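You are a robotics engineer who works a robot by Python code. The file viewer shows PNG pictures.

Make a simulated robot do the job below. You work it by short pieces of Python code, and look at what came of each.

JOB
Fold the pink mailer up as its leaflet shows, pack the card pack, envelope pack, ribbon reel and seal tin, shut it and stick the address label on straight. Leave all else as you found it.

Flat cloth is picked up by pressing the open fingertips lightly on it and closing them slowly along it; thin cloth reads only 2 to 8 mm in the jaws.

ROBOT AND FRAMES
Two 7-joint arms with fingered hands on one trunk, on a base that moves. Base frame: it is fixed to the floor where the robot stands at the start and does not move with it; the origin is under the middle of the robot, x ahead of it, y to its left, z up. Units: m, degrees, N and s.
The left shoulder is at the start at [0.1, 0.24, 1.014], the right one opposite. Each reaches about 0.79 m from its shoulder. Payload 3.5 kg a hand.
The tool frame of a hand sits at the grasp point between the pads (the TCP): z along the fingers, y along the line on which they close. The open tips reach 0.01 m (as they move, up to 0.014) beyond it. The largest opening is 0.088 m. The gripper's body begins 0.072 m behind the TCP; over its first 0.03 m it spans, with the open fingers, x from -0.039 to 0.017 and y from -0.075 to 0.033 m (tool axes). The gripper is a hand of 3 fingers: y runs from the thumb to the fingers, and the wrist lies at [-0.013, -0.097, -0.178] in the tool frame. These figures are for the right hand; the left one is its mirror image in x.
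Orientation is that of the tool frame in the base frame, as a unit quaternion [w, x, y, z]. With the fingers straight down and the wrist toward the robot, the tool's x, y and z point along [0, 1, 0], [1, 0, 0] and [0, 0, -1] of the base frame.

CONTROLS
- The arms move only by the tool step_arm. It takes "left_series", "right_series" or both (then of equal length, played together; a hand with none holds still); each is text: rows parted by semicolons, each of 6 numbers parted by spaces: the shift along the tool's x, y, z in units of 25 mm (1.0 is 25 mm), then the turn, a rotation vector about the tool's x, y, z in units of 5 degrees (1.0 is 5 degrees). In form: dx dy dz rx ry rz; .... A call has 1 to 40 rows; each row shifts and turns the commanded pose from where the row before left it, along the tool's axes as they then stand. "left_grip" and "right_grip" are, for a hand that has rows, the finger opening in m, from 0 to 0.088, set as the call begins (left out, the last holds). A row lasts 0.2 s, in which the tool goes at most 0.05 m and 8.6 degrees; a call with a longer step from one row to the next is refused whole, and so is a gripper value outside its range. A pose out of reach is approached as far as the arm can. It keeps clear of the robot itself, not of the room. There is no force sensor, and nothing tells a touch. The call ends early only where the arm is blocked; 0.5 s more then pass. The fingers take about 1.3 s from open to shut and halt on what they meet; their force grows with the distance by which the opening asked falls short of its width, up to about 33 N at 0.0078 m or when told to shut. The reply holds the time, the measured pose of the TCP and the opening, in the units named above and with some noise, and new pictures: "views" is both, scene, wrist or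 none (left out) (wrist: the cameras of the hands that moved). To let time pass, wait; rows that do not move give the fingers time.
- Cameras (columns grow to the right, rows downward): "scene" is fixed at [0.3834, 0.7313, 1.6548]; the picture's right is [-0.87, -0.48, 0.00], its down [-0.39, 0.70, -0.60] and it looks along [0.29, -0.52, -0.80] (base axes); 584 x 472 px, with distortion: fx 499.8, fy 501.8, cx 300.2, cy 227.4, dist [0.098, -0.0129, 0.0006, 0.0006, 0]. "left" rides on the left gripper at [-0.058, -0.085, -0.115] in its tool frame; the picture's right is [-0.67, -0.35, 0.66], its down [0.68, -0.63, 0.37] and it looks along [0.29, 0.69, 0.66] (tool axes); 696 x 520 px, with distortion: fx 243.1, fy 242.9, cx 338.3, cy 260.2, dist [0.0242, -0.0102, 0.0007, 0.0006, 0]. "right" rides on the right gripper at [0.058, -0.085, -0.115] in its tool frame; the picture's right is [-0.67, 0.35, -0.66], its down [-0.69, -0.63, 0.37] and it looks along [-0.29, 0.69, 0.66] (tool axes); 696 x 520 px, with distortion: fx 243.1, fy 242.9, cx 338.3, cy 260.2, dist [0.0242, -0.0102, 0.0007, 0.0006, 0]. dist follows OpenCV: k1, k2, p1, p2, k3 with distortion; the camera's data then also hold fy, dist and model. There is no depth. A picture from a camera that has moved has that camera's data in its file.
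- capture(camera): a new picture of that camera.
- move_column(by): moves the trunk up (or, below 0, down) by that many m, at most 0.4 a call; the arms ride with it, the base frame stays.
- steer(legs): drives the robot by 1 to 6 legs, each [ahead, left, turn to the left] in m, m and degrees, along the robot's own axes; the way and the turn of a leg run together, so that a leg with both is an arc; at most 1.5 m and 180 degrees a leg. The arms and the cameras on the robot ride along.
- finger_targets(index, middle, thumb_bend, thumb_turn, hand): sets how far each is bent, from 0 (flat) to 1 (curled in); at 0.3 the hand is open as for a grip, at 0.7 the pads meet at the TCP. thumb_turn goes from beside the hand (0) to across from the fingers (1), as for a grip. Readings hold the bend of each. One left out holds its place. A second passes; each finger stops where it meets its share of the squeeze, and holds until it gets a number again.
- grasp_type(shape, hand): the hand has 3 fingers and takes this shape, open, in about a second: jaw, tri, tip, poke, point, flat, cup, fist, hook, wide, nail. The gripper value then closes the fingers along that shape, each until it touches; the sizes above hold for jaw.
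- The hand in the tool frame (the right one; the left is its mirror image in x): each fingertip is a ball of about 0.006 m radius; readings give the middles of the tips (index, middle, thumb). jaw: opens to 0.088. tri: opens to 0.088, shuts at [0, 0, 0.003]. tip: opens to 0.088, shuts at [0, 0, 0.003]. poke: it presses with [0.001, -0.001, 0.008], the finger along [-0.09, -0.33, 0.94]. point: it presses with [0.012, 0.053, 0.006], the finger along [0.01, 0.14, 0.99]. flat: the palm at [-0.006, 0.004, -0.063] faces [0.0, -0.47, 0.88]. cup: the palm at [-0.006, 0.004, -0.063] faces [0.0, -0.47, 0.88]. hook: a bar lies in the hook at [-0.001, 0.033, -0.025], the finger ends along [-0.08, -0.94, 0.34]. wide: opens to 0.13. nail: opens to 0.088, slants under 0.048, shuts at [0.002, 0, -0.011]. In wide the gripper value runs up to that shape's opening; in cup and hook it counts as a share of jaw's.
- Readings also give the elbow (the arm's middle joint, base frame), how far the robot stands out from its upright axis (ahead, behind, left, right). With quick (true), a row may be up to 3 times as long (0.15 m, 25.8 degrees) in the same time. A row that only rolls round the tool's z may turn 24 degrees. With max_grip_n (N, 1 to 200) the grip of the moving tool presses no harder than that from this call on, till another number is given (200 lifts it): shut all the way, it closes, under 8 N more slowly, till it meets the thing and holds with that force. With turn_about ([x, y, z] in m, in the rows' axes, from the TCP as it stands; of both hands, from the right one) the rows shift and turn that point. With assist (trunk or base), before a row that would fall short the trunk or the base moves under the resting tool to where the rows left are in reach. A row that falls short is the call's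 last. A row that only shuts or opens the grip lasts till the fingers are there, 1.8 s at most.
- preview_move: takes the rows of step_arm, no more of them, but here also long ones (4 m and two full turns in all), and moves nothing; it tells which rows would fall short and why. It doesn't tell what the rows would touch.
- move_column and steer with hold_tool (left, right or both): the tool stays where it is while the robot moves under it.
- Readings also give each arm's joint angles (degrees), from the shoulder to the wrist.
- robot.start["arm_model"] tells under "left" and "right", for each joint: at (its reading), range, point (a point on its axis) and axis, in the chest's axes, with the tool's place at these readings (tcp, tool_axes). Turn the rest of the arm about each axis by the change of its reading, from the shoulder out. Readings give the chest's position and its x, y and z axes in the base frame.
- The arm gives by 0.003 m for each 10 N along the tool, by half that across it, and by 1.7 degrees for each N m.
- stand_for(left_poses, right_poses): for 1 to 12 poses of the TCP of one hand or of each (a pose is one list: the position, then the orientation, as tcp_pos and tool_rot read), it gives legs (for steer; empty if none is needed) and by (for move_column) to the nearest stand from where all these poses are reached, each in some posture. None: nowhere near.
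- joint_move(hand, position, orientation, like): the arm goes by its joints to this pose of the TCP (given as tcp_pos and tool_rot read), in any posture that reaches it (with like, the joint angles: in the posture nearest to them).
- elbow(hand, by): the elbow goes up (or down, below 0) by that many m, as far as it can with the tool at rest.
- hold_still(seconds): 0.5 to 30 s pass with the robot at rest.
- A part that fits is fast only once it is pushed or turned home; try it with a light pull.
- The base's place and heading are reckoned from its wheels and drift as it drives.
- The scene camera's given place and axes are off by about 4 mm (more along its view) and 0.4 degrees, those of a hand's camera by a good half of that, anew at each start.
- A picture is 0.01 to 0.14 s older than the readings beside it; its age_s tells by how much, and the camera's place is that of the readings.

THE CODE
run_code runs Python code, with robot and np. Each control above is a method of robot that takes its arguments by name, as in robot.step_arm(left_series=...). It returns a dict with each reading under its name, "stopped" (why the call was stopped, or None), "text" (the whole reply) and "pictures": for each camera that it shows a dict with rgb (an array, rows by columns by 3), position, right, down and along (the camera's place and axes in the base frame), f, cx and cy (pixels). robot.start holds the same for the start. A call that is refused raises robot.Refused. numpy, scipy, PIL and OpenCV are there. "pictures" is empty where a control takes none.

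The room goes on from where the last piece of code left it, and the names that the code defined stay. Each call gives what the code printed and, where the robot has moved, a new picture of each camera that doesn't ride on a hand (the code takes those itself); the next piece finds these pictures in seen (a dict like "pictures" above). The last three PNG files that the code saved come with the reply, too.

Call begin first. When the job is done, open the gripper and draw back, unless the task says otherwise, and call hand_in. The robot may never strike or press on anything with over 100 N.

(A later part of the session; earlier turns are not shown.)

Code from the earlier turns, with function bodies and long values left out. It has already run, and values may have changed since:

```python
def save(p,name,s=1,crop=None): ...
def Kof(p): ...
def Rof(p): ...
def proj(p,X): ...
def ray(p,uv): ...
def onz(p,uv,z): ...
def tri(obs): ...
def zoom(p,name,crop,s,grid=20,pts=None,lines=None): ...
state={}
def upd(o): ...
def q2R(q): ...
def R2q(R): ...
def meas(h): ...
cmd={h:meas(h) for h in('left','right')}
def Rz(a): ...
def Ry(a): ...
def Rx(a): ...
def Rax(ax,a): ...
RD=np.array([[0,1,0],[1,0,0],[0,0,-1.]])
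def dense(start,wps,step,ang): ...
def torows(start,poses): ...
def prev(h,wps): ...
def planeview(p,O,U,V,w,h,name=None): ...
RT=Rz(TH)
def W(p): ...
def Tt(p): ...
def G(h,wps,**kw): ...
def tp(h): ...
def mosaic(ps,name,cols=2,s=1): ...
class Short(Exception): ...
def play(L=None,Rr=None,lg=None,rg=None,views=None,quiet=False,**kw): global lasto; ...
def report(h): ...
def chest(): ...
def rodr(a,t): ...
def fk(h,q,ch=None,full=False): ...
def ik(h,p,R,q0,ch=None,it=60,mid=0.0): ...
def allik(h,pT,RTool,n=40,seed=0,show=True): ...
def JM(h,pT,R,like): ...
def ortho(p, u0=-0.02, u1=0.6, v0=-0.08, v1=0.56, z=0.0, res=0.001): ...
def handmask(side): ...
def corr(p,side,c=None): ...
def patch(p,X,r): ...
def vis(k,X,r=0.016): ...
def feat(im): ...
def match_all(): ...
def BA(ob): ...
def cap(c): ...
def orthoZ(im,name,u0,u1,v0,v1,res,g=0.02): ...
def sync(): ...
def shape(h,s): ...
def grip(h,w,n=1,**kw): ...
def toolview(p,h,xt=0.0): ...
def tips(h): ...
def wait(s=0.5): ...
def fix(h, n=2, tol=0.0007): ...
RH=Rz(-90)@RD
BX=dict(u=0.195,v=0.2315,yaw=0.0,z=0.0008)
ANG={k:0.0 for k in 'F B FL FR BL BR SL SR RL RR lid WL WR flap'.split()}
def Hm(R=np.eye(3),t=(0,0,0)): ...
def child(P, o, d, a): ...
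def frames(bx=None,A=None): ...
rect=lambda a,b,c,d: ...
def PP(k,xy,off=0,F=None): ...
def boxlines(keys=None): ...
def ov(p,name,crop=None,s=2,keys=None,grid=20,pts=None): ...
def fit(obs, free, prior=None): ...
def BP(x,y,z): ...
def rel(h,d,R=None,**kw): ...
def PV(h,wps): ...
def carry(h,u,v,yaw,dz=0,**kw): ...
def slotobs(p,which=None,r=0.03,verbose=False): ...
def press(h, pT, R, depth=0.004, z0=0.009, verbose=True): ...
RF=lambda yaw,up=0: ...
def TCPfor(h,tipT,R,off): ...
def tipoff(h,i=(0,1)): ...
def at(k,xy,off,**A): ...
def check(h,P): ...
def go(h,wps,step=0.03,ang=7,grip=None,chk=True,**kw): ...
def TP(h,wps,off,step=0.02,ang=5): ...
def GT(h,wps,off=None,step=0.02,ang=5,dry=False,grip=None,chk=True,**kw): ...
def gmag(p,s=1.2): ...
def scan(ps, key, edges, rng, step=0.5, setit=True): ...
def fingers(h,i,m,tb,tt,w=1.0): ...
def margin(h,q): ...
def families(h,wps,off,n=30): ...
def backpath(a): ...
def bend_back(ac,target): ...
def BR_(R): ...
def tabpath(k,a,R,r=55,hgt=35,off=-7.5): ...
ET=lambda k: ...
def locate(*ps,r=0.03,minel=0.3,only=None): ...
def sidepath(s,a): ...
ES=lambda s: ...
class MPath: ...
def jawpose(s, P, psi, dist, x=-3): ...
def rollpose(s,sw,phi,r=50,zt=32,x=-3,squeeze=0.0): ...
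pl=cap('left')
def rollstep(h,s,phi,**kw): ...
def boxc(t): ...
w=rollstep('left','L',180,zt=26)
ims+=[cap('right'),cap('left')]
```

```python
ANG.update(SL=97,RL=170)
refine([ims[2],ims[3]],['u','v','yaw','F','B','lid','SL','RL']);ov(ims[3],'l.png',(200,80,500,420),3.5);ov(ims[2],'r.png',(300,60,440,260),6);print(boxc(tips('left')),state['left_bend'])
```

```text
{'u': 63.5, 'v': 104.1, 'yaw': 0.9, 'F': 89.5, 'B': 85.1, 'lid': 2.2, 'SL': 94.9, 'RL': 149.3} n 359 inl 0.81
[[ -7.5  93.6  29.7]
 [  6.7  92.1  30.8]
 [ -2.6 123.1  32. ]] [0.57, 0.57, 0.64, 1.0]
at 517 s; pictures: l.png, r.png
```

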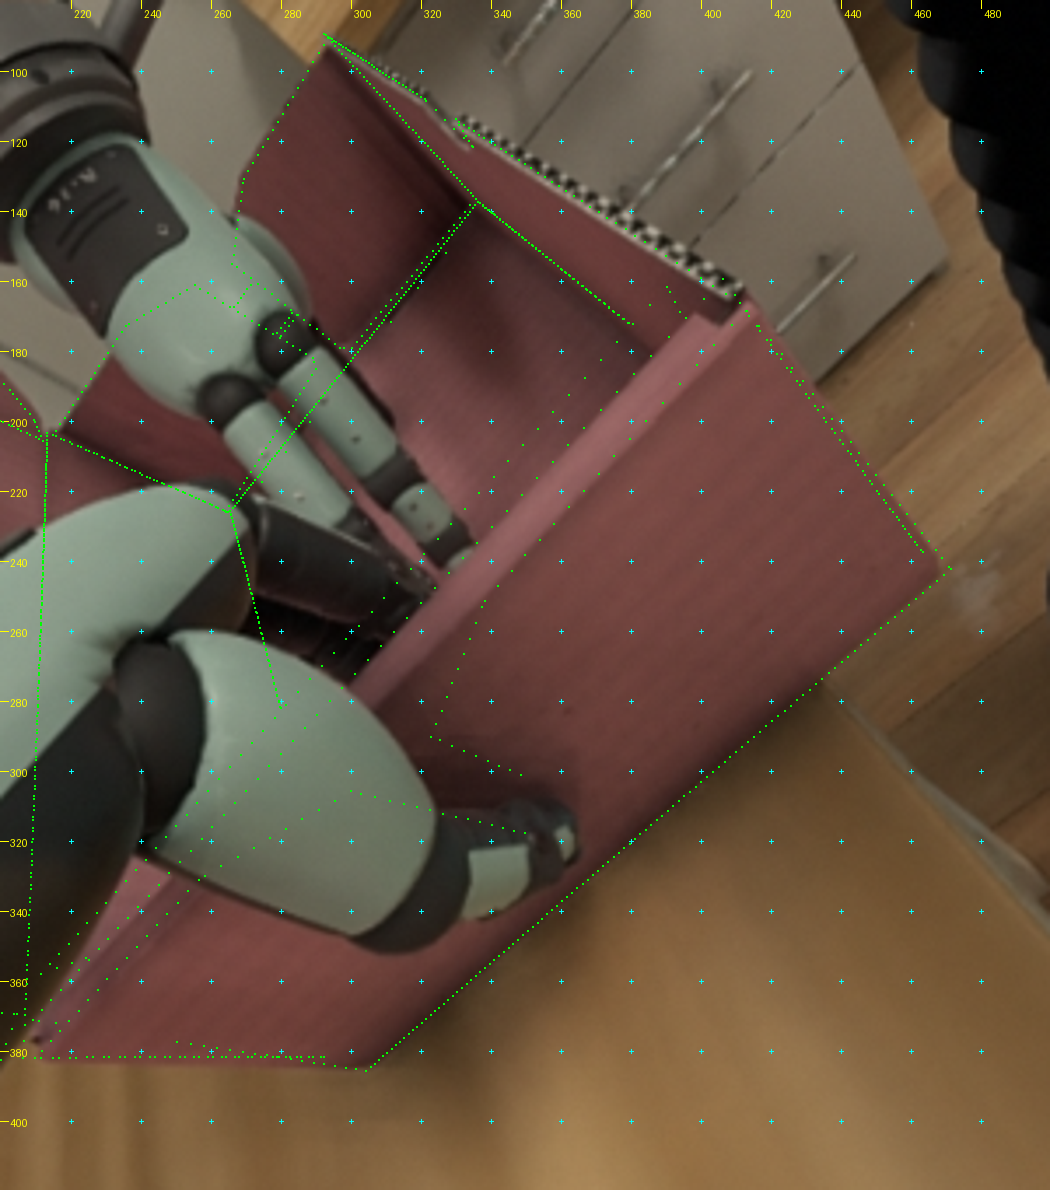

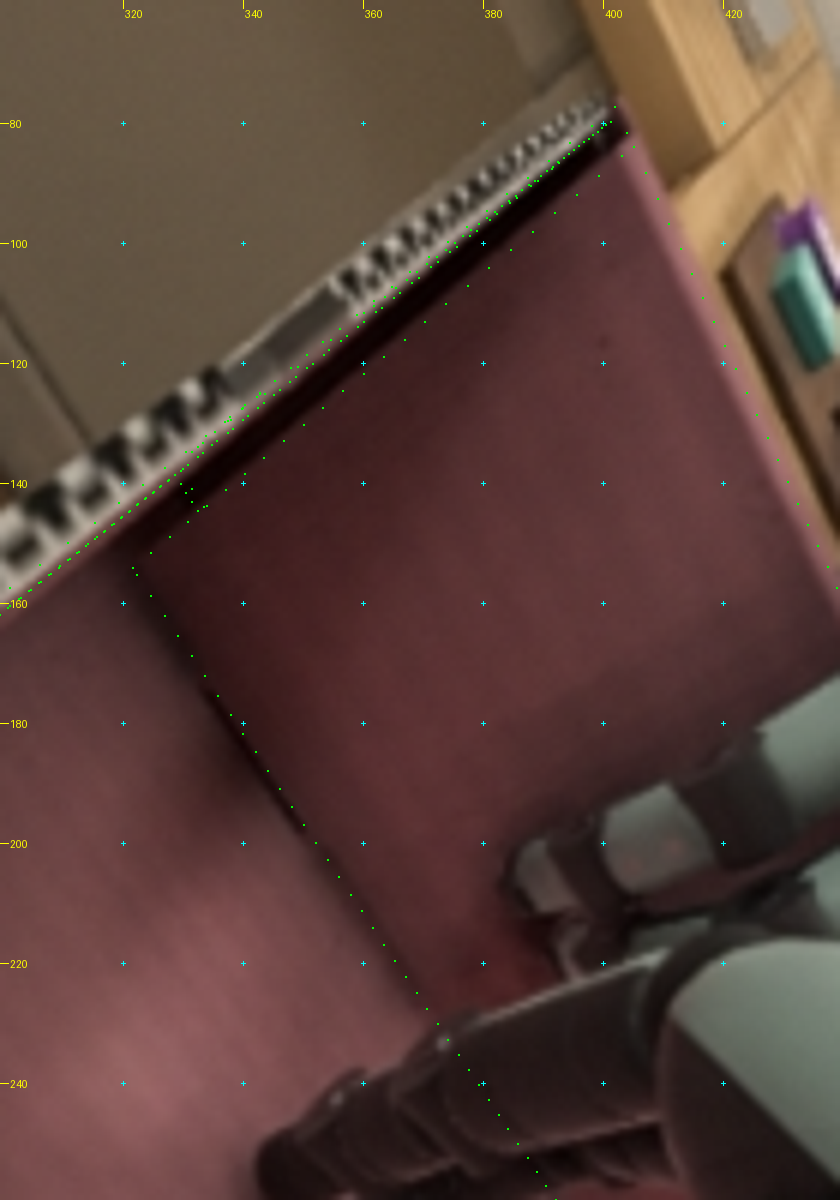

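```python
def Rside(s,psi): return Rz(BX['yaw']-90*(1 if s=='L' else -1))@Ry(-psi)@RD
G('left',[(BP(-3,106,31),Rside('L',8))],grip=0.028,step=0.004,ang=3,max_grip_n=200);print(boxc(tips('left')).tolist())
G('left',[(BP(-3,106,23),Rside('L',8))],step=0.004);print(boxc(tips('left')).tolist())
G('left',[(BP(-3,y,23),Rside('L',8)) for y in(107,108,109,110,111,112,112,112)],grip=0.0,chk=False);print(boxc(tips('left')).tolist())
wait(1);print(state['left_width'],boxc(tips('left')).tolist())
pr=cap('right');pl=cap('left');zoom(pr,'r.png',(300,60,440,260),5);zoom(pl,'l.png',(200,80,500,420),3)
```

```text
left T [0.0598 0.2106 0.0299] err mm [ 1.   0.6 -1.1] rot err [ 0.6 -0.1 -0.1] w 0.0299 q [ 31  41 -31 115 101 -84 -15]
[[-6.9, 83.2, 30.0], [8.0, 82.9, 30.8], [-1.4, 122.1, 25.8]]
left T [0.059  0.2091 0.0204] err mm [ 0.2 -0.9 -2.6] rot err [ 0.4 -0.1 -0. ] w 0.0294 q [ 30  40 -32 114 100 -84 -16]
[[-8.1, 81.9, 20.3], [5.8, 81.7, 21.0], [-2.8, 123.7, 14.9]]
left T [0.0592 0.2172 0.0184] err mm [ 0.5  1.2 -4.6] rot err [ 0.4 -0.1 -0. ] w 0.0115 q [ 29  41 -31 114 101 -83 -18]
[[-5.8, 100.8, 18.2], [6.0, 100.0, 18.5], [-1.9, 116.0, 18.2]]
0.0115 [[-5.8, 100.7, 18.3], [6.0, 99.9, 18.6], [-1.8, 115.9, 18.3]]
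at 526 s; pictures: scene, r.png, l.png
```

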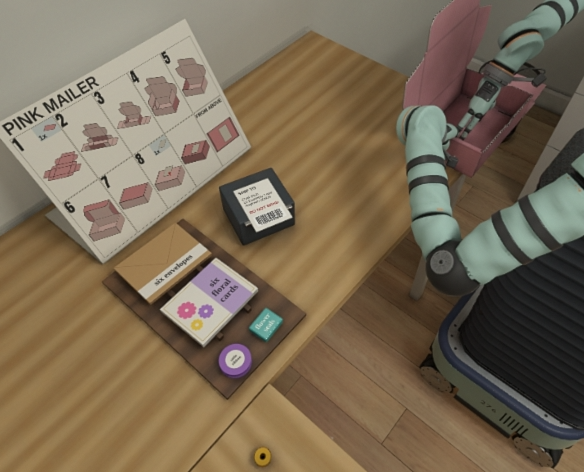

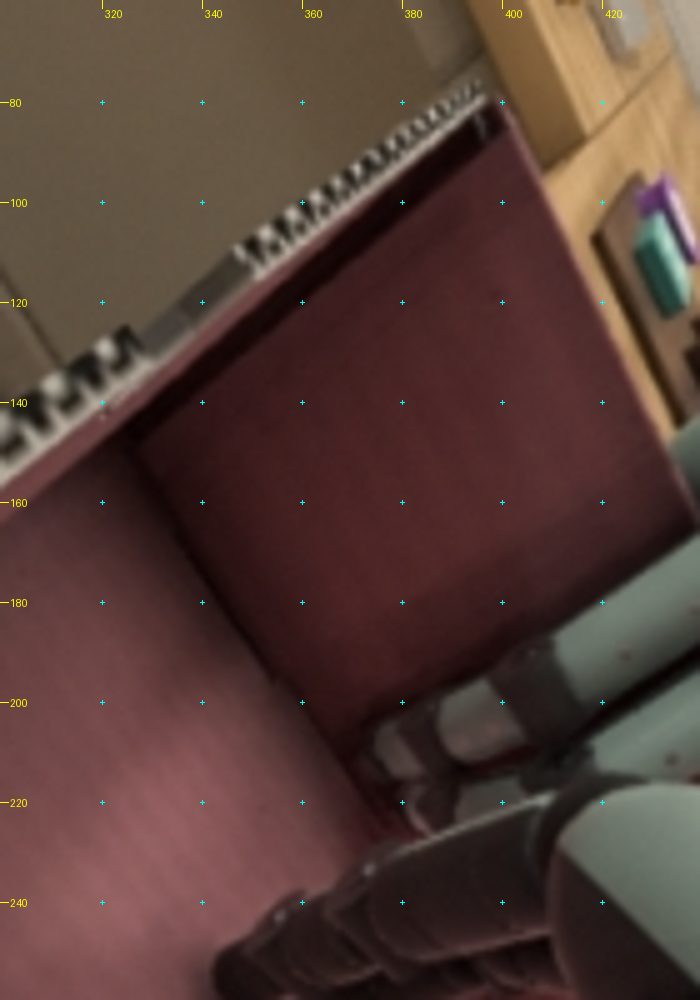

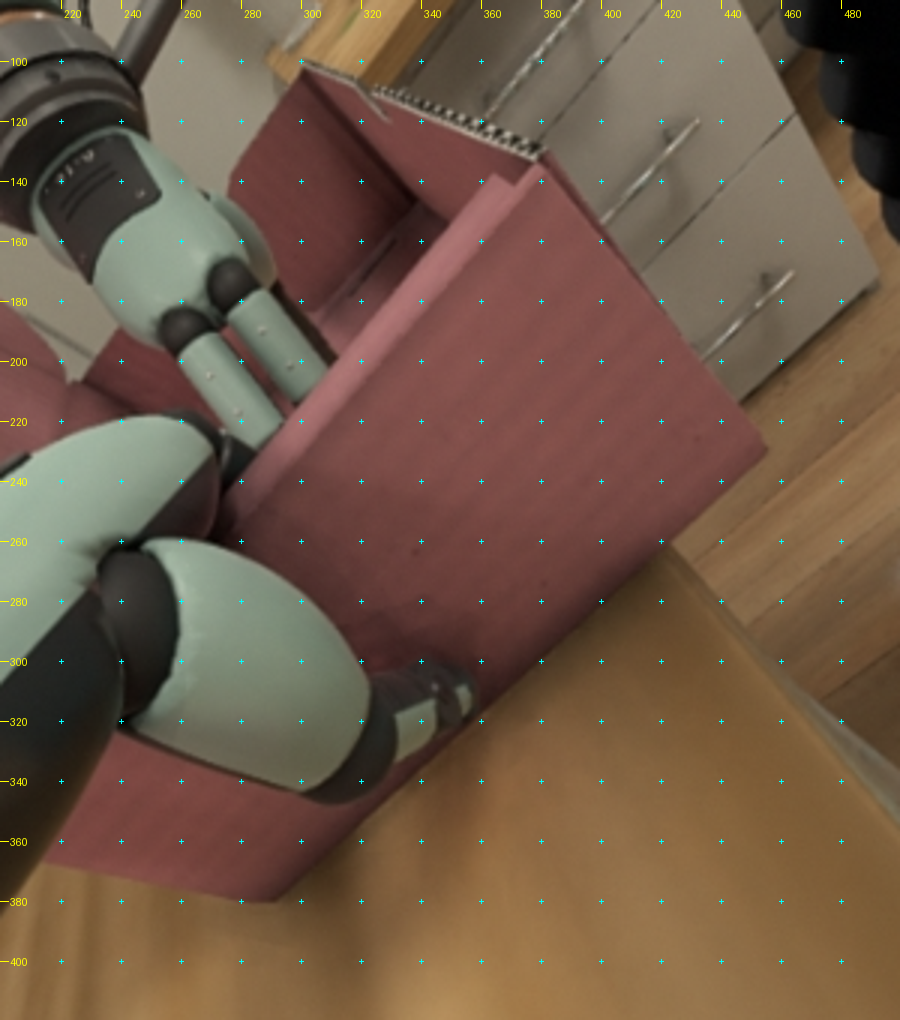

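```python
cmd['left']=meas('left')
grip('left',0.035,3);print(boxc(tips('left')).tolist())
rel('left',(0,0,0.085),step=0.015)
G('left',[(BP(-10,130,150),Rz(-90)@Ry(8)@RD)],grip=0.088)
pr=cap('right');pl=cap('left');BX['v']-=0.005;ANG.update(SL=90,RL=180)
refine([pl,pr],['u','v','yaw','F','B','lid','SL','RL']);zoom(pr,'r.png',(300,60,460,280),4.5);ov(pl,'l.png',(200,60,560,420),3)
```

```text
left T [0.0573 0.2168 0.019 ] err mm [-2.1 -0.3  0.5] rot err [-0.   0.   0.1] w 0.035 q [ 29  41 -31 114 101 -83 -18]
[[-9.3, 88.7, 19.0], [5.1, 88.3, 19.6], [-5.0, 135.6, 12.8]]
left T [0.0602 0.2175 0.1052] err mm [0.8 0.4 1.7] rot err [ 0.  -0.1  0.1] w 0.035 q [ 38  48 -29 121 110 -87  -5]
left T [0.0516 0.2334 0.1526] err mm [ 0.2 -0.5  2.6] rot err [-0.2 -0.1  0.1] w 0.0817 q [ 56  54 -38 124 118 -99  14]
{'u': 62.0, 'v': 95.2, 'yaw': 1.1, 'F': 90.6, 'B': 86.6, 'lid': -1.5, 'SL': 89.8, 'RL': 171.8} n 464 inl 0.85
at 534 s; pictures: scene, r.png, l.png
```

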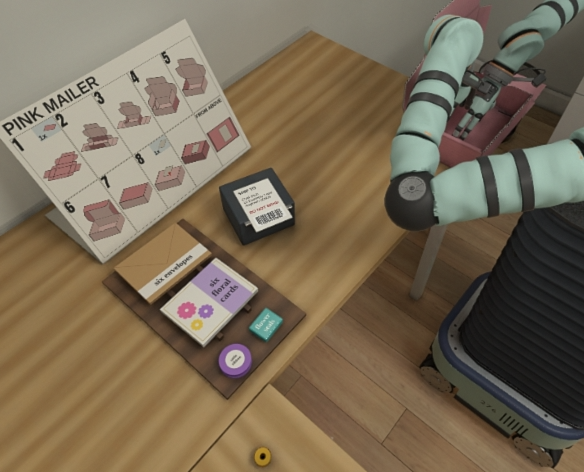

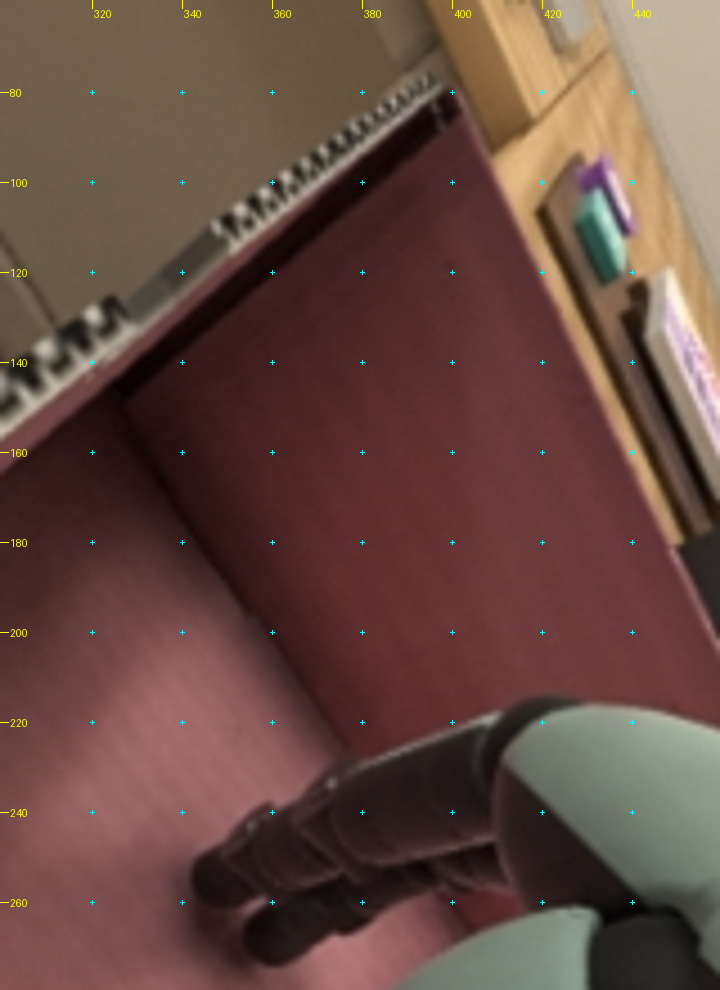

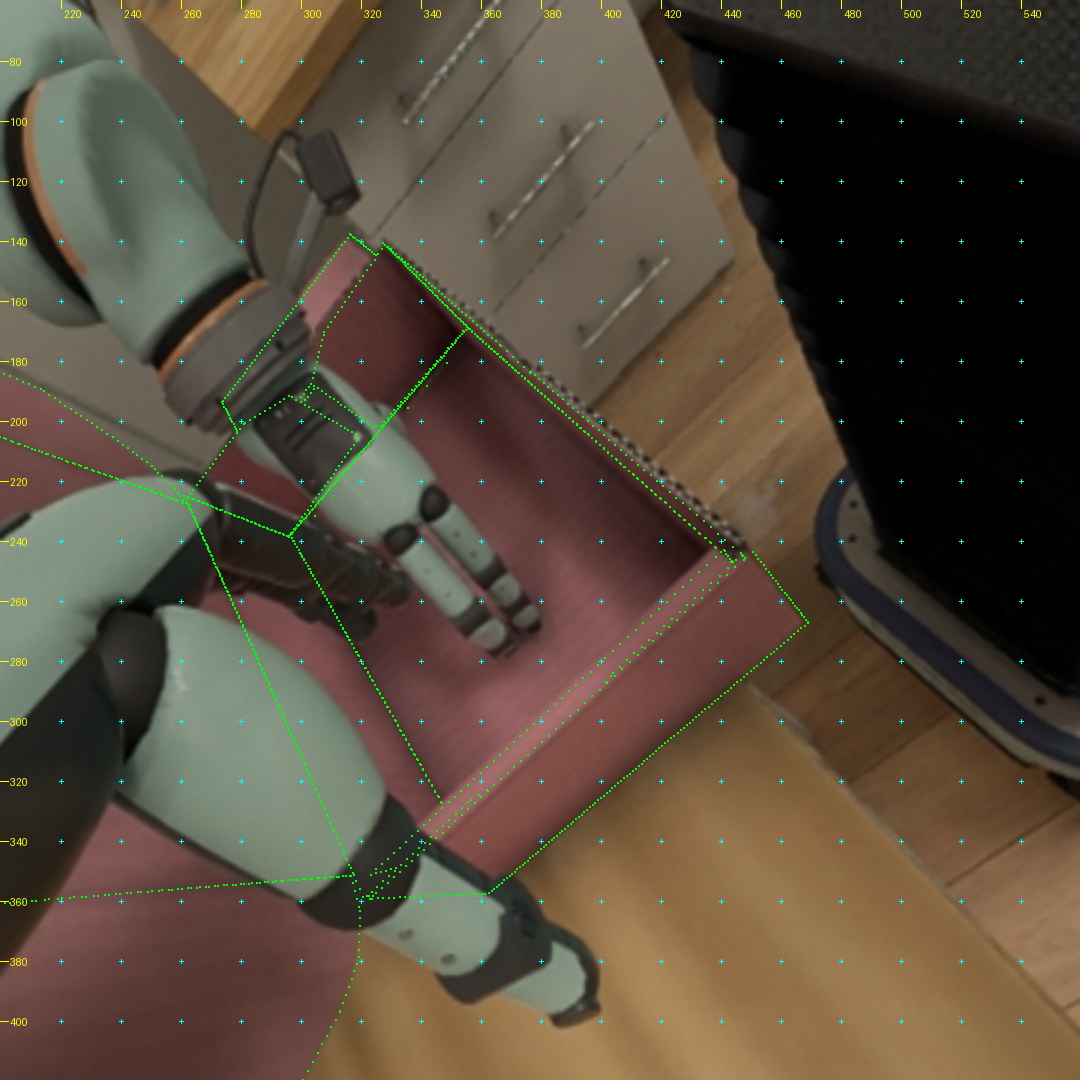

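```python
ANG['RL']=178
rel('right',(0,0.01,0.11),step=0.015);G('right',[((0.08,-0.13,0.16),Rz(85)@RD)])
G('left',[(BP(0,118,110),Rside('L',3))],grip=0.04);fix('left',1)
G('left',[(BP(0,118,45),Rside('L',3))],step=0.015)
grip('left',0.0,3,max_grip_n=25);print(boxc(tips('left')).tolist())
carry('left',0.105,0.155,1.5,dz=0.001,step=0.01)
cmd['left']=meas('left');grip('left',0.04,3,max_grip_n=200);rel('left',(0,0,0.07),step=0.02)
G('left',[(BP(-10,100,150),Rz(-90)@Ry(8)@RD)],grip=0.088)
pr=cap('right');pl=cap('left')
refine([pl,pr],['u','v','yaw'],radii=(20,12,8));refine([pl,pr],['u','v','yaw','F','B','lid','FR','BR','SR']);ov(pr,'r.png',(150,0,650,350),2.5);ov(pl,'l.png',(150,60,560,450),2.5)
```

```text
right T [0.061  0.1007 0.1174] err mm [0.4 2.4 1.6] rot err [-0.   0.   0.2] w 0.0854 q [  78   54  -72  124 -118   57  159]
right T [ 0.0796 -0.133   0.1608] err mm [-0.4 -3.   0.8] rot err [0.3 0.1 0.3] w 0.0854 q [ 64  91 -60 116 -73  66 106]
left T [0.061  0.2119 0.113 ] err mm [ 1.3 -1.3  3. ] rot err [-0.2  0.   0.2] w 0.0469 q [ 43  48 -32 121 110 -90   2]
left T [0.0588 0.2119 0.1093] err mm [-1.  -1.2 -0.7] rot err [-0.1 -0.1 -0.4] w 0.0399 q [ 43  48 -32 122 110 -90   1]
left T [0.0584 0.2128 0.0439] err mm [-1.3 -0.4 -1.1] rot err [-0.1  0.  -0.4] w 0.0399 q [ 35  43 -34 117 101 -88  -8]
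left T [0.0584 0.2128 0.0441] err mm [-1.3 -0.4 -0.9] rot err [ 0.  -0.1 -0.4] w 0.0038 q [ 35  43 -34 117 101 -88  -8]
[[-6.1, 111.1, 41.3], [7.8, 111.0, 40.5], [-2.3, 127.3, 42.0]]
left T [0.1003 0.2707 0.0442] err mm [-1.6 -2.3 -1.8] rot err [-0.2  0.  -0.4] w 0.0041 q [ 35  48 -28 108 111 -89 -20]
left T [0.1006 0.2712 0.0439] err mm [ 0.3  0.5 -0.3] rot err [ 0.  -0.1  0. ] w 0.037 q [ 35  48 -28 108 111 -89 -20]
left T [0.1013 0.2712 0.1133] err mm [ 1.   0.5 -0.9] rot err [ 0.2 -0.1  0. ] w 0.037 q [ 42  53 -28 112 119 -92 -11]
left T [0.0918 0.2574 0.1484] err mm [-0.6  2.7 -1.6] rot err [ 0.4 -0.1  0.4] w 0.0803 q [ 56  55 -37 116 121 -99   5]
{'u': 107.6, 'v': 157.6, 'yaw': 2.4} n 696 inl 0.64
{'u': 108.8, 'v': 158.1, 'yaw': 2.4, 'F': 89.3, 'B': 86.9, 'lid': -0.8, 'FR': 84.2, 'BR': 86.2, 'SR': 0.4} n 686 inl 0.89
at 553 s; pictures: scene, r.png, l.png
```

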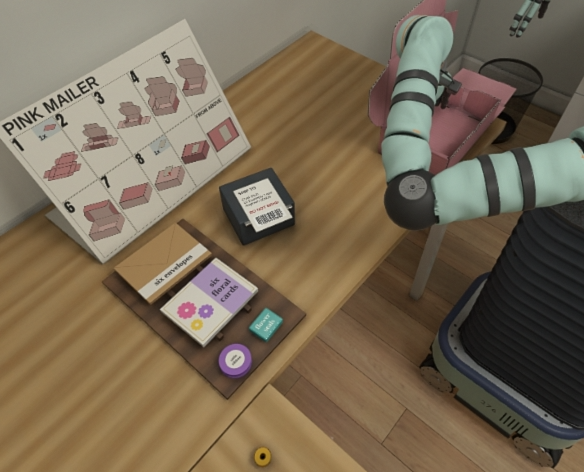

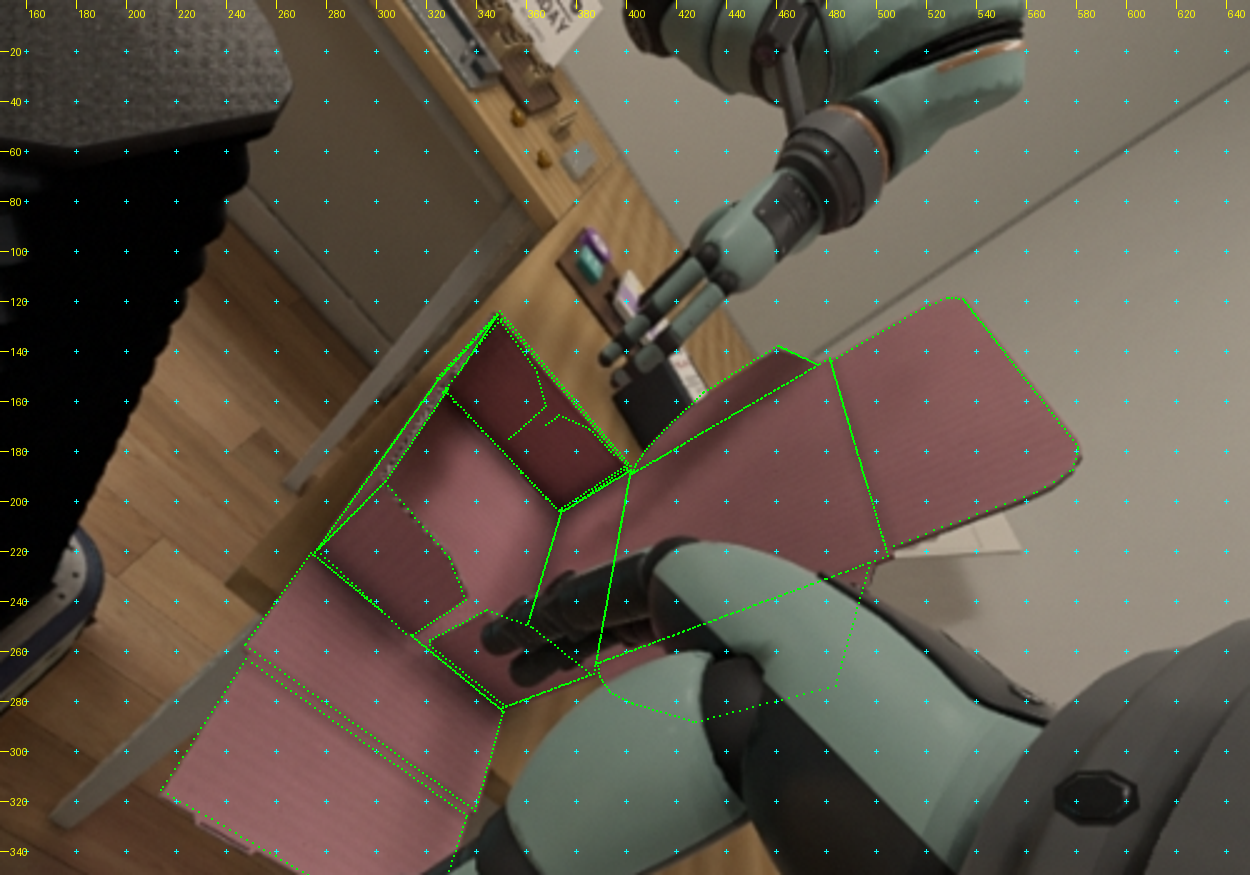

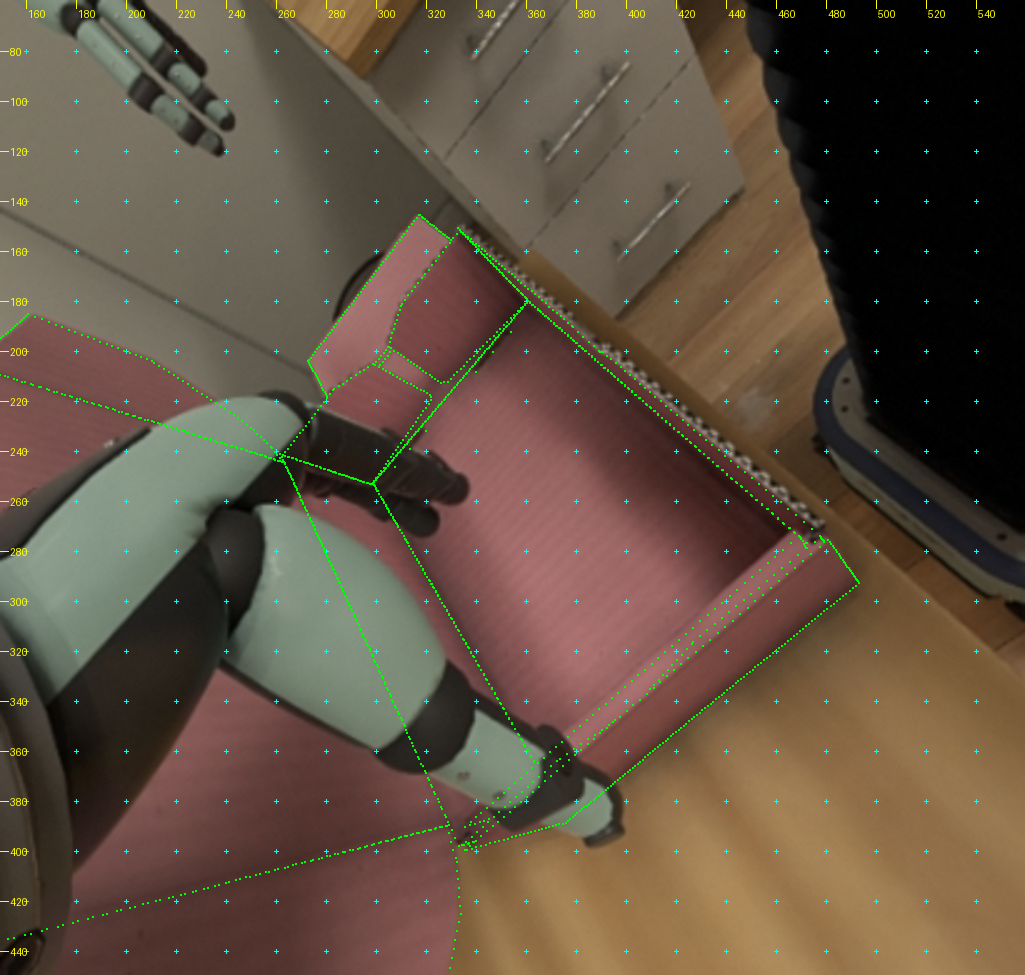

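```python
RHl=Rz(BX['yaw'])@Ry(-8)@RH
G('left',[(BP(-5,22,115),RHl)]);press('left',BP(-5,22,0),RHl,depth=0.006)
fingers('right',0,1,0.3,1);fingers('right',0,1,0.9,1);oi=tipoff('right',(0,))
def sideR(a): return (at('SR',(56,-8),-7.5,SR=a),RF(82,18-36*min(a,90)/90))
pre=[(BP(-8,-315,60),RF(82,-5)),(BP(-8,-305,-22),RF(82,18)),(BP(-8,-180,-16),RF(82,18))]
if GT('right',pre+[sideR(a) for a in range(0,91,6)],oi,dry=True):
    GT('right',pre,oi);fix('right',1)
    GT('right',[sideR(a) for a in range(0,91,6)],oi,step=0.008);print(boxc(tips('right')[0]));pl1=cap('left')
    GT('right',[sideR(a) for a in range(84,35,-6)],oi,step=0.01)
    GT('right',[(BP(-20,-260,45),RF(80,-10)),(BP(-20,-290,130),RF(85,-30))],oi)
    shape('right','jaw');grip('right',0.088,2)
    pl=cap('left');pr=cap('right');ANG.update(SR=58,RR=5,FR=90,BR=90)
    refine([pl,pr],['u','v','yaw','F','B','lid','SR','RR']);ov(pr,'r.png',(250,30,650,300),3);mosaic([pl1,pl],'m.png')
```

```text
left T [0.1043 0.184  0.1142] err mm [ 1.4  4.2 -0.8] rot err [0.3 0.3 0.5] w 0.0878 q [ 51  42 -37 116 100 -91   4]
left T [0.104  0.1782 0.0233] err mm [ 1.1 -1.7 -0.2] rot err [ 0.  -0.4 -0.1] w 0.0878 q [ 39  36 -39 111  87 -84  -9]
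left T [0.103  0.1763 0.0096] err mm [ 0.1 -3.5  4.1] rot err [-0.7 -0.6 -0.1] w 0.0871 q [ 38  35 -39 109  85 -82 -12]
tips z [0.008  0.0084 0.0083]
[0.0, 1.0, 0.3, 0.97] [[0.0098, 0.0786, -0.0191], [-0.0081, -0.0074, -0.0476], [-0.0004, -0.0504, 0.0015]]
[0.0, 1.0, 0.94, 0.96] [[0.0096, 0.079, -0.0188], [-0.0085, -0.0056, -0.0489], [0.006, 0.0216, -0.0153]]
ok
right T [ 0.1103 -0.0663 -0.087 ] err mm [-1.9 -1.9 -1.1] rot err [-0.1 -0.3 -0. ] w 0.0451 q [ 33  46 -55  60 -39  77  32]
right T [ 0.1137 -0.0624 -0.0839] err mm [1.5 2.  2. ] rot err [ 0.4  0.1 -0. ] w 0.0451 q [ 34  46 -55  60 -39  77  33]
right T [ 0.1078 -0.0454  0.0278] err mm [2.4 0.4 3.2] rot err [ 0.9 -0.   0.4] w 0.0513 q [ 65  71 -81 106 -63  35 105]
[   5.2 -125.4   72.8]
right T [ 0.1136 -0.0667 -0.0268] err mm [4.1 4.3 3. ] rot err [ 0.6 -0.2  0. ] w 0.0408 q [ 38  62 -59  86 -41  53  58]
right T [ 0.1075 -0.2093  0.1161] err mm [3.7 3.4 2.1] rot err [0.4 0.2 0.2] w 0.0433 q [ 63  90 -68 101 -70  70  87]
jaw [0.33, 0.31, 0.33, 0.97] [[0.0048, 0.0473, 0.0025], [-0.0084, 0.0484, 0.003], [0.0002, -0.0497, 0.0022]]
right T [ 0.1072 -0.2094  0.1157] err mm [3.5 3.2 1.7] rot err [0.4 0.2 0.2] w 0.0811 q [ 63  90 -68 101 -70  70  87]
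{'u': 107.3, 'v': 167.9, 'yaw': 3.8, 'F': 90.6, 'B': 86.5, 'lid': -0.4, 'SR': 38.2, 'RR': 42.4} n 592 inl 0.86
at 583 s; pictures: scene, r.png, m.png
```

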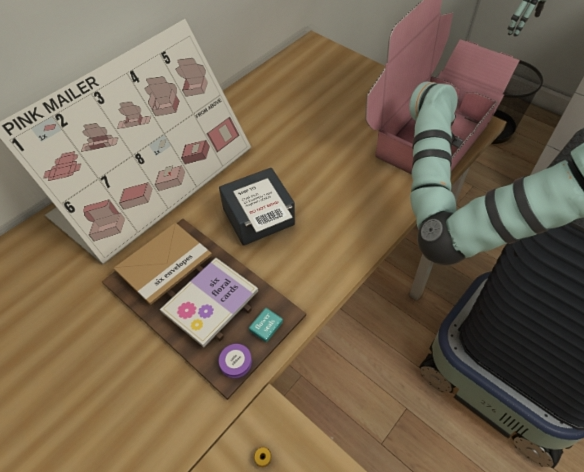

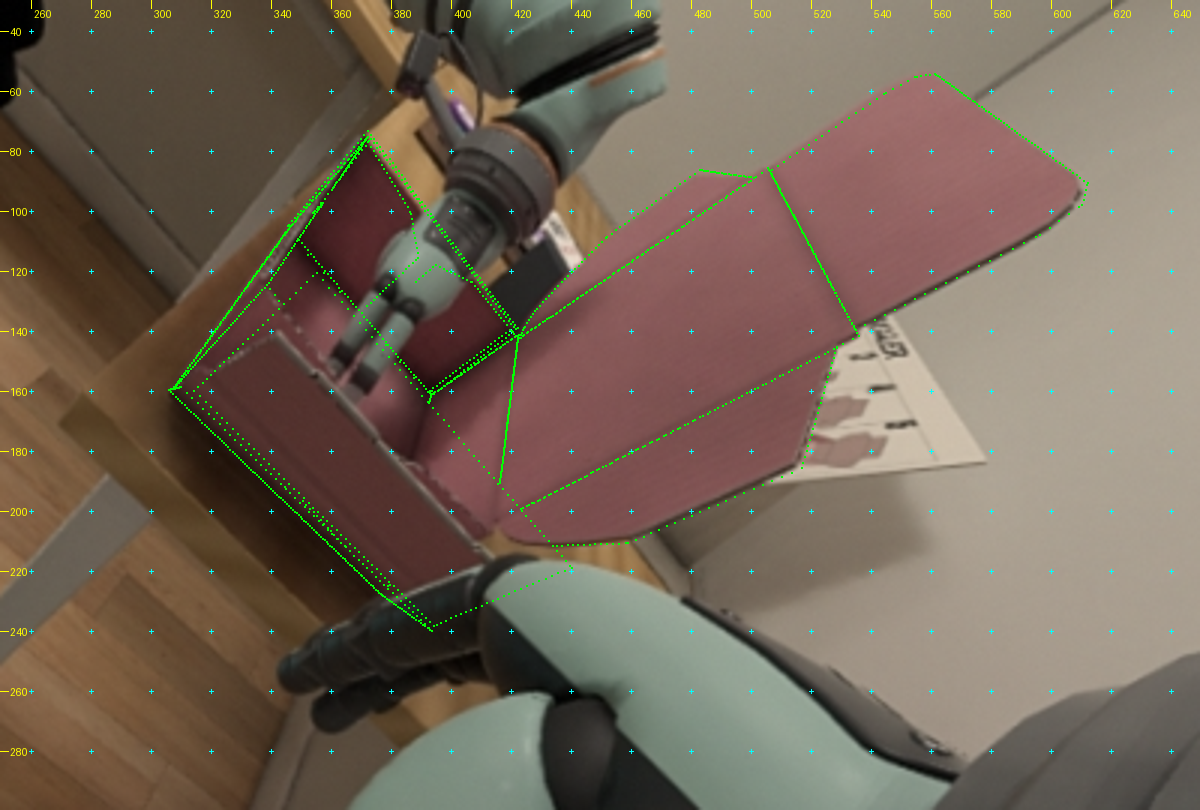

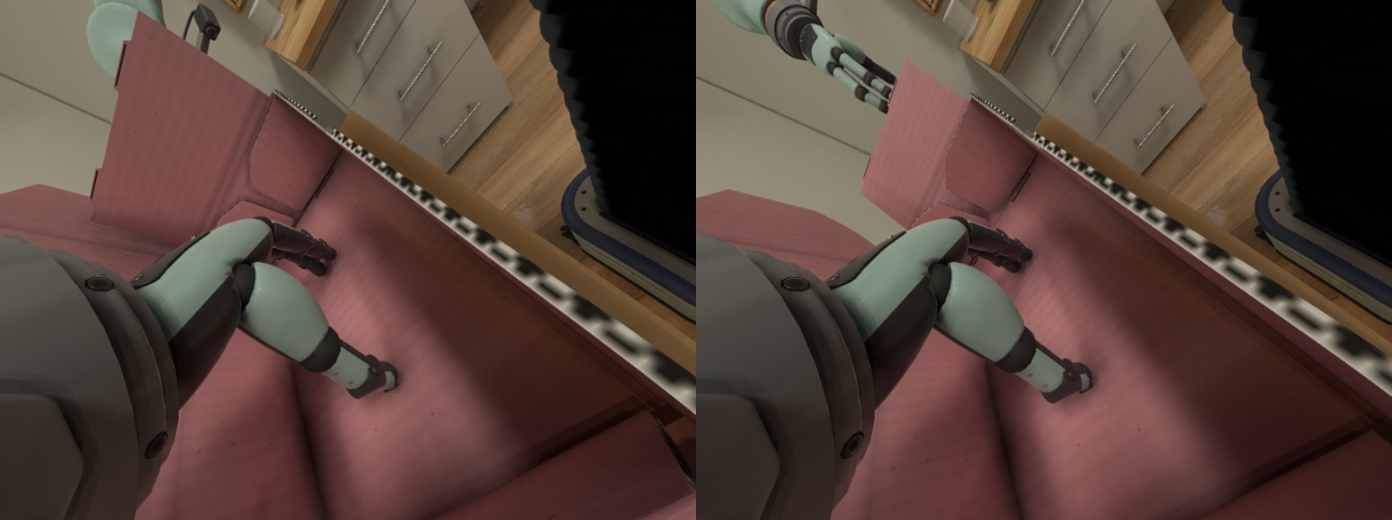

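```python
ANG.update(SR=50,RR=5);scan([pl,pr],'SR',ES('R'),(30,80));refine([pl,pr],['u','v','yaw','SR','RR'],radii=(5,3))
rel('left',(0,0,0.025),step=0.01,grip=0.07);grip('left',0.088,2,quiet=True)
RHl=Rz(BX['yaw'])@Ry(-8)@RH;press('left',BP(-5,22,0),RHl,depth=0.006)
pl=cap('left');pr=cap('right');refine([pl,pr],['u','v','yaw','SR','RR'],radii=(5,3))
s0=ANG['SR']
p,R,w=rollpose('R',s0-12,5)
wps=[(p+[0,-0.01,0.04],R),(p,R)]+[rollpose('R',*a)[:2] for a in[(s0,5),(65,12),(75,19),(83,25),(90,32),(90,45),(90,60),(90,71)]]
if check('right',dense(cmd['right'],[(W(a),RT@b) for a,b in wps+[rollpose('R',90,f)[:2] for f in range(72,181,12)]],0.03,7)):
    G('right',wps[:2],grip=0.088);fix('right',1)
    G('right',wps[2:7],step=0.008);p1=cap('left')
    G('right',wps[7:],step=0.008);pl=cap('left');pr=cap('right')
    ANG.update(SR=90,RR=70);refine([pl,pr],['u','v','yaw','F','B','lid','SR','RR']);ov(pl,'l.png',(100,40,400,260),3.5);ov(pr,'r.png',(100,150,500,480),2.5);print(boxc(tips('right')))
```

```text
SR = 46.0 score 111 next 76
{'u': 107.3, 'v': 167.9, 'yaw': 3.9, 'SR': 40.9, 'RR': 16.4} n 627 inl 0.85
left T [0.1038 0.1777 0.029 ] err mm [ 0.9 -2.1 -1.5] rot err [ 0.  -0.4 -0. ] w 0.0689 q [ 40  37 -39 111  88 -84  -8]
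left T [0.0981 0.1877 0.0251] err mm [-2.8 -1.9  1.7] rot err [ 0.  -0.3  0. ] w 0.0865 q [ 38  38 -38 112  86 -83  -8]
left T [0.0999 0.1874 0.0107] err mm [-1.  -2.1  5.3] rot err [-0.8 -0.6 -0.2] w 0.0854 q [ 36  37 -38 111  84 -81 -11]
tips z [0.0084 0.0104 0.0089]
{'u': 107.6, 'v': 168.7, 'yaw': 4.0, 'SR': 38.6, 'RR': 22.4} n 650 inl 0.81
right T [ 0.1256 -0.1007  0.0219] err mm [1.8 4.7 0.8] rot err [ 0.3 -0.   0.4] w 0.0811 q [ 45  57 -62  63 -40  96  32]
right T [ 0.1246 -0.1067  0.023 ] err mm [ 0.8 -1.3  1.9] rot err [ 0.1 -0.1 -0.3] w 0.0811 q [ 44  58 -62  64 -40  96  31]
right T [0.1155 0.0343 0.0935] err mm [ 1.6 -1.4  1.4] rot err [ 0.2 -0.1 -0.3] w 0.0811 q [ 49  56 -59  91 -31  61  56]
right T [0.114  0.0598 0.0703] err mm [ 2.  -2.3  2.1] rot err [ 0.3 -0.1 -0.3] w 0.0805 q [ 48  52 -61  88 -32  59  55]
{'u': 107.7, 'v': 168.8, 'yaw': 4.2, 'F': 91.0, 'B': 86.5, 'lid': -0.1, 'SR': 86.9, 'RR': 73.0} n 379 inl 0.83
[[  -6.2  -76.   106.7]
 [   7.4  -74.6  107.9]
 [  -1.6 -140.2   31.5]]
at 604 s; pictures: scene, l.png, r.png
```

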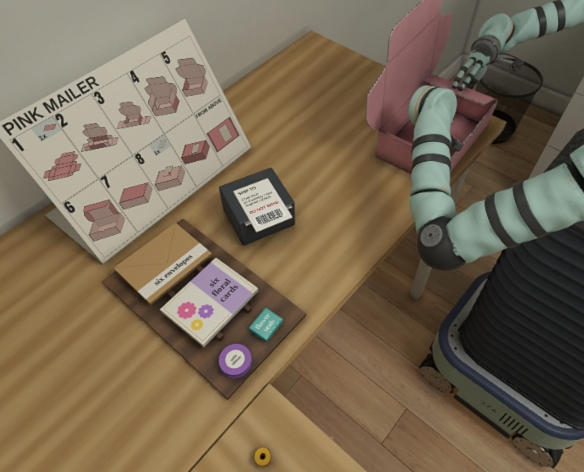

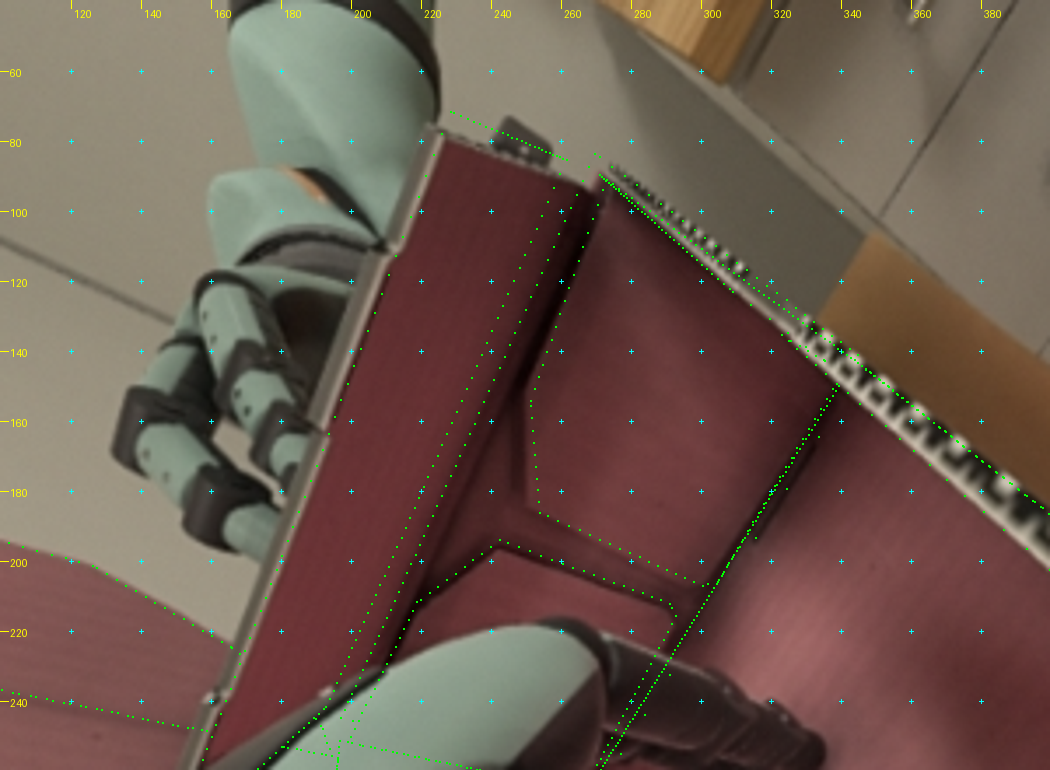

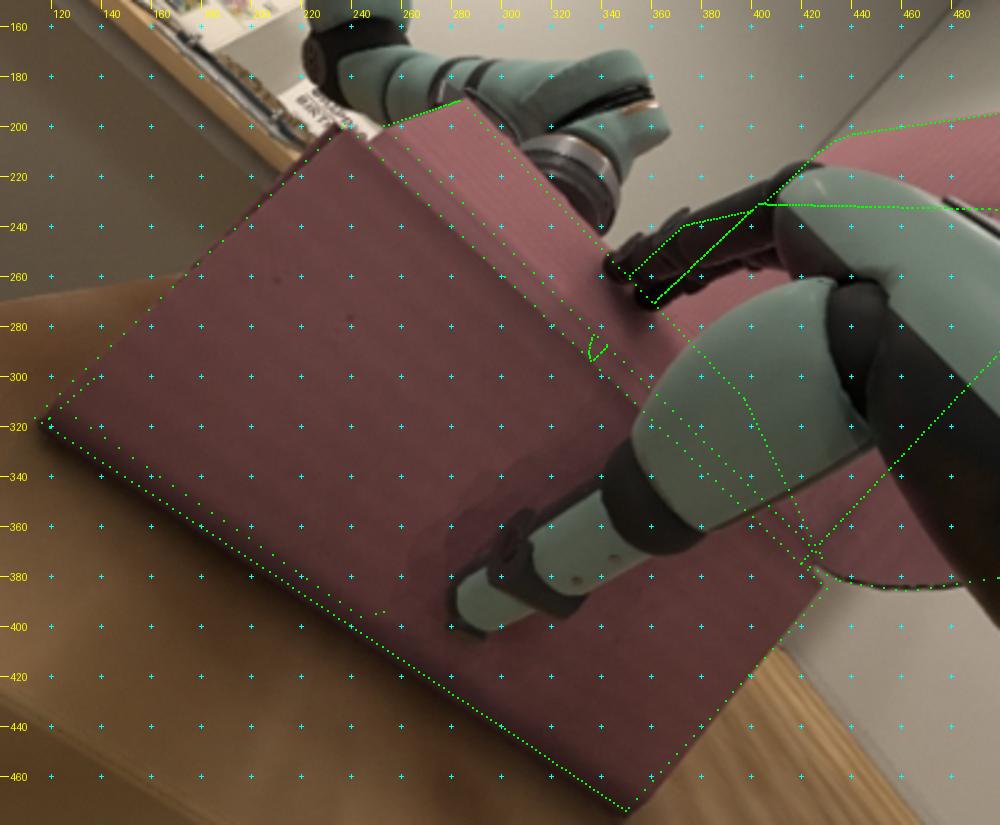

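```python
ims=[]
for phi,zt in((84,32),(96,32),(108,32),(120,32),(135,31),(148,29)):
    w=rollstep('right','R',phi,zt=zt);print(phi,round(w,4),state['right_width'],boxc(tips('right'))[:,1:].tolist())
    if phi in(108,148): ims+=[cap('left'),cap('right')]
mosaic(ims,'m.png')
ANG.update(SR=90,RR=150);refine(ims[2:],['u','v','yaw','F','B'])
```

```text
84 0.0737 0.0761 [[-68.9, 95.1], [-69.5, 95.0], [-129.7, 32.1]]
96 0.0679 0.0744 [[-66.0, 85.7], [-66.8, 85.2], [-129.2, 34.1]]
108 0.0612 0.0698 [[-67.5, 72.1], [-68.5, 73.4], [-130.3, 31.9]]
120 0.0538 0.0594 [[-69.0, 61.9], [-69.8, 63.8], [-130.1, 34.3]]
135 0.044 0.0427 [[-75.5, 47.4], [-76.1, 47.0], [-128.8, 32.2]]
148 0.0349 0.0354 [[-85.5, 40.6], [-84.6, 40.3], [-128.1, 31.9]]
{'u': 108.6, 'v': 169.1, 'yaw': 3.9, 'F': 89.1, 'B': 86.6} n 408 inl 0.77
at 614 s; pictures: scene, m.png
```

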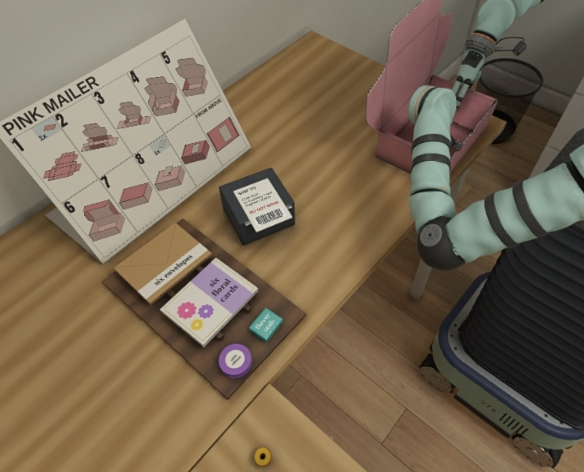

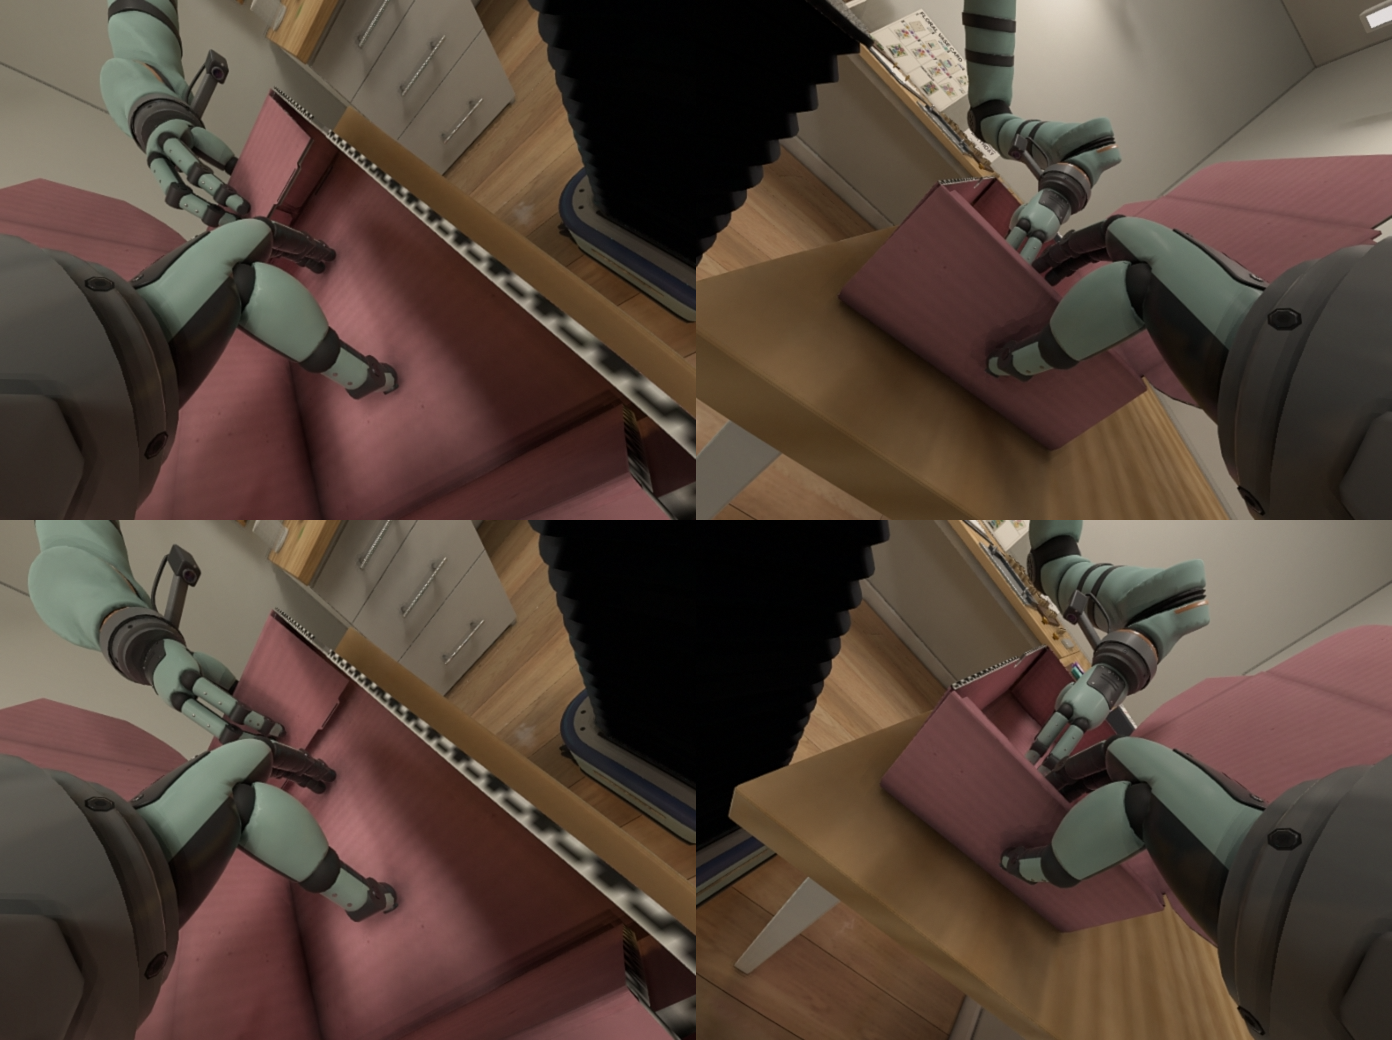

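```python
G('right',[(BP(-4,-108,30),Rside('R',8))],grip=0.029,step=0.004,ang=3,max_grip_n=200);print(boxc(tips('right')).tolist())
G('right',[(BP(-4,-108,21),Rside('R',8))],step=0.004);print(boxc(tips('right')).tolist())
G('right',[(BP(-4,-y,21),Rside('R',8)) for y in(109,111,113,115,116,117,117,117)],grip=0.0,chk=False);print(boxc(tips('right')).tolist())
wait(1);print(state['right_width'],boxc(tips('right')).tolist())
pl=cap('left');zoom(pl,'l.png',(180,60,420,280),4)
```

```text
right T [0.1129 0.0573 0.0324] err mm [ 0.8 -3.8  2.4] rot err [ 0.   0.2 -0.4] w 0.0257 q [ 85  54 -99 100 -56  32 106]
[[-8.5, -95.9, 32.8], [5.3, -95.4, 33.1], [-4.2, -128.7, 28.0]]
right T [0.1139 0.0596 0.0231] err mm [ 1.9 -1.4  2.1] rot err [ 0.1  0.2 -0.3] w 0.0271 q [ 84  53 -99  99 -56  32 105]
[[-7.1, -89.7, 22.5], [8.4, -90.6, 21.5], [-2.2, -130.3, 18.1]]
right T [0.1143 0.0523 0.0209] err mm [ 1.6  0.2 -0.1] rot err [ 0.   0.2 -0.2] w 0.009 q [ 83  54 -98  99 -56  32 104]
[[-8.4, -109.7, 20.8], [10.4, -109.4, 20.6], [-3.4, -125.4, 20.3]]
0.0102 [[-5.5, -109.2, 20.2], [6.8, -109.5, 21.2], [-2.6, -126.2, 19.6]]
at 622 s; pictures: scene, l.png
```

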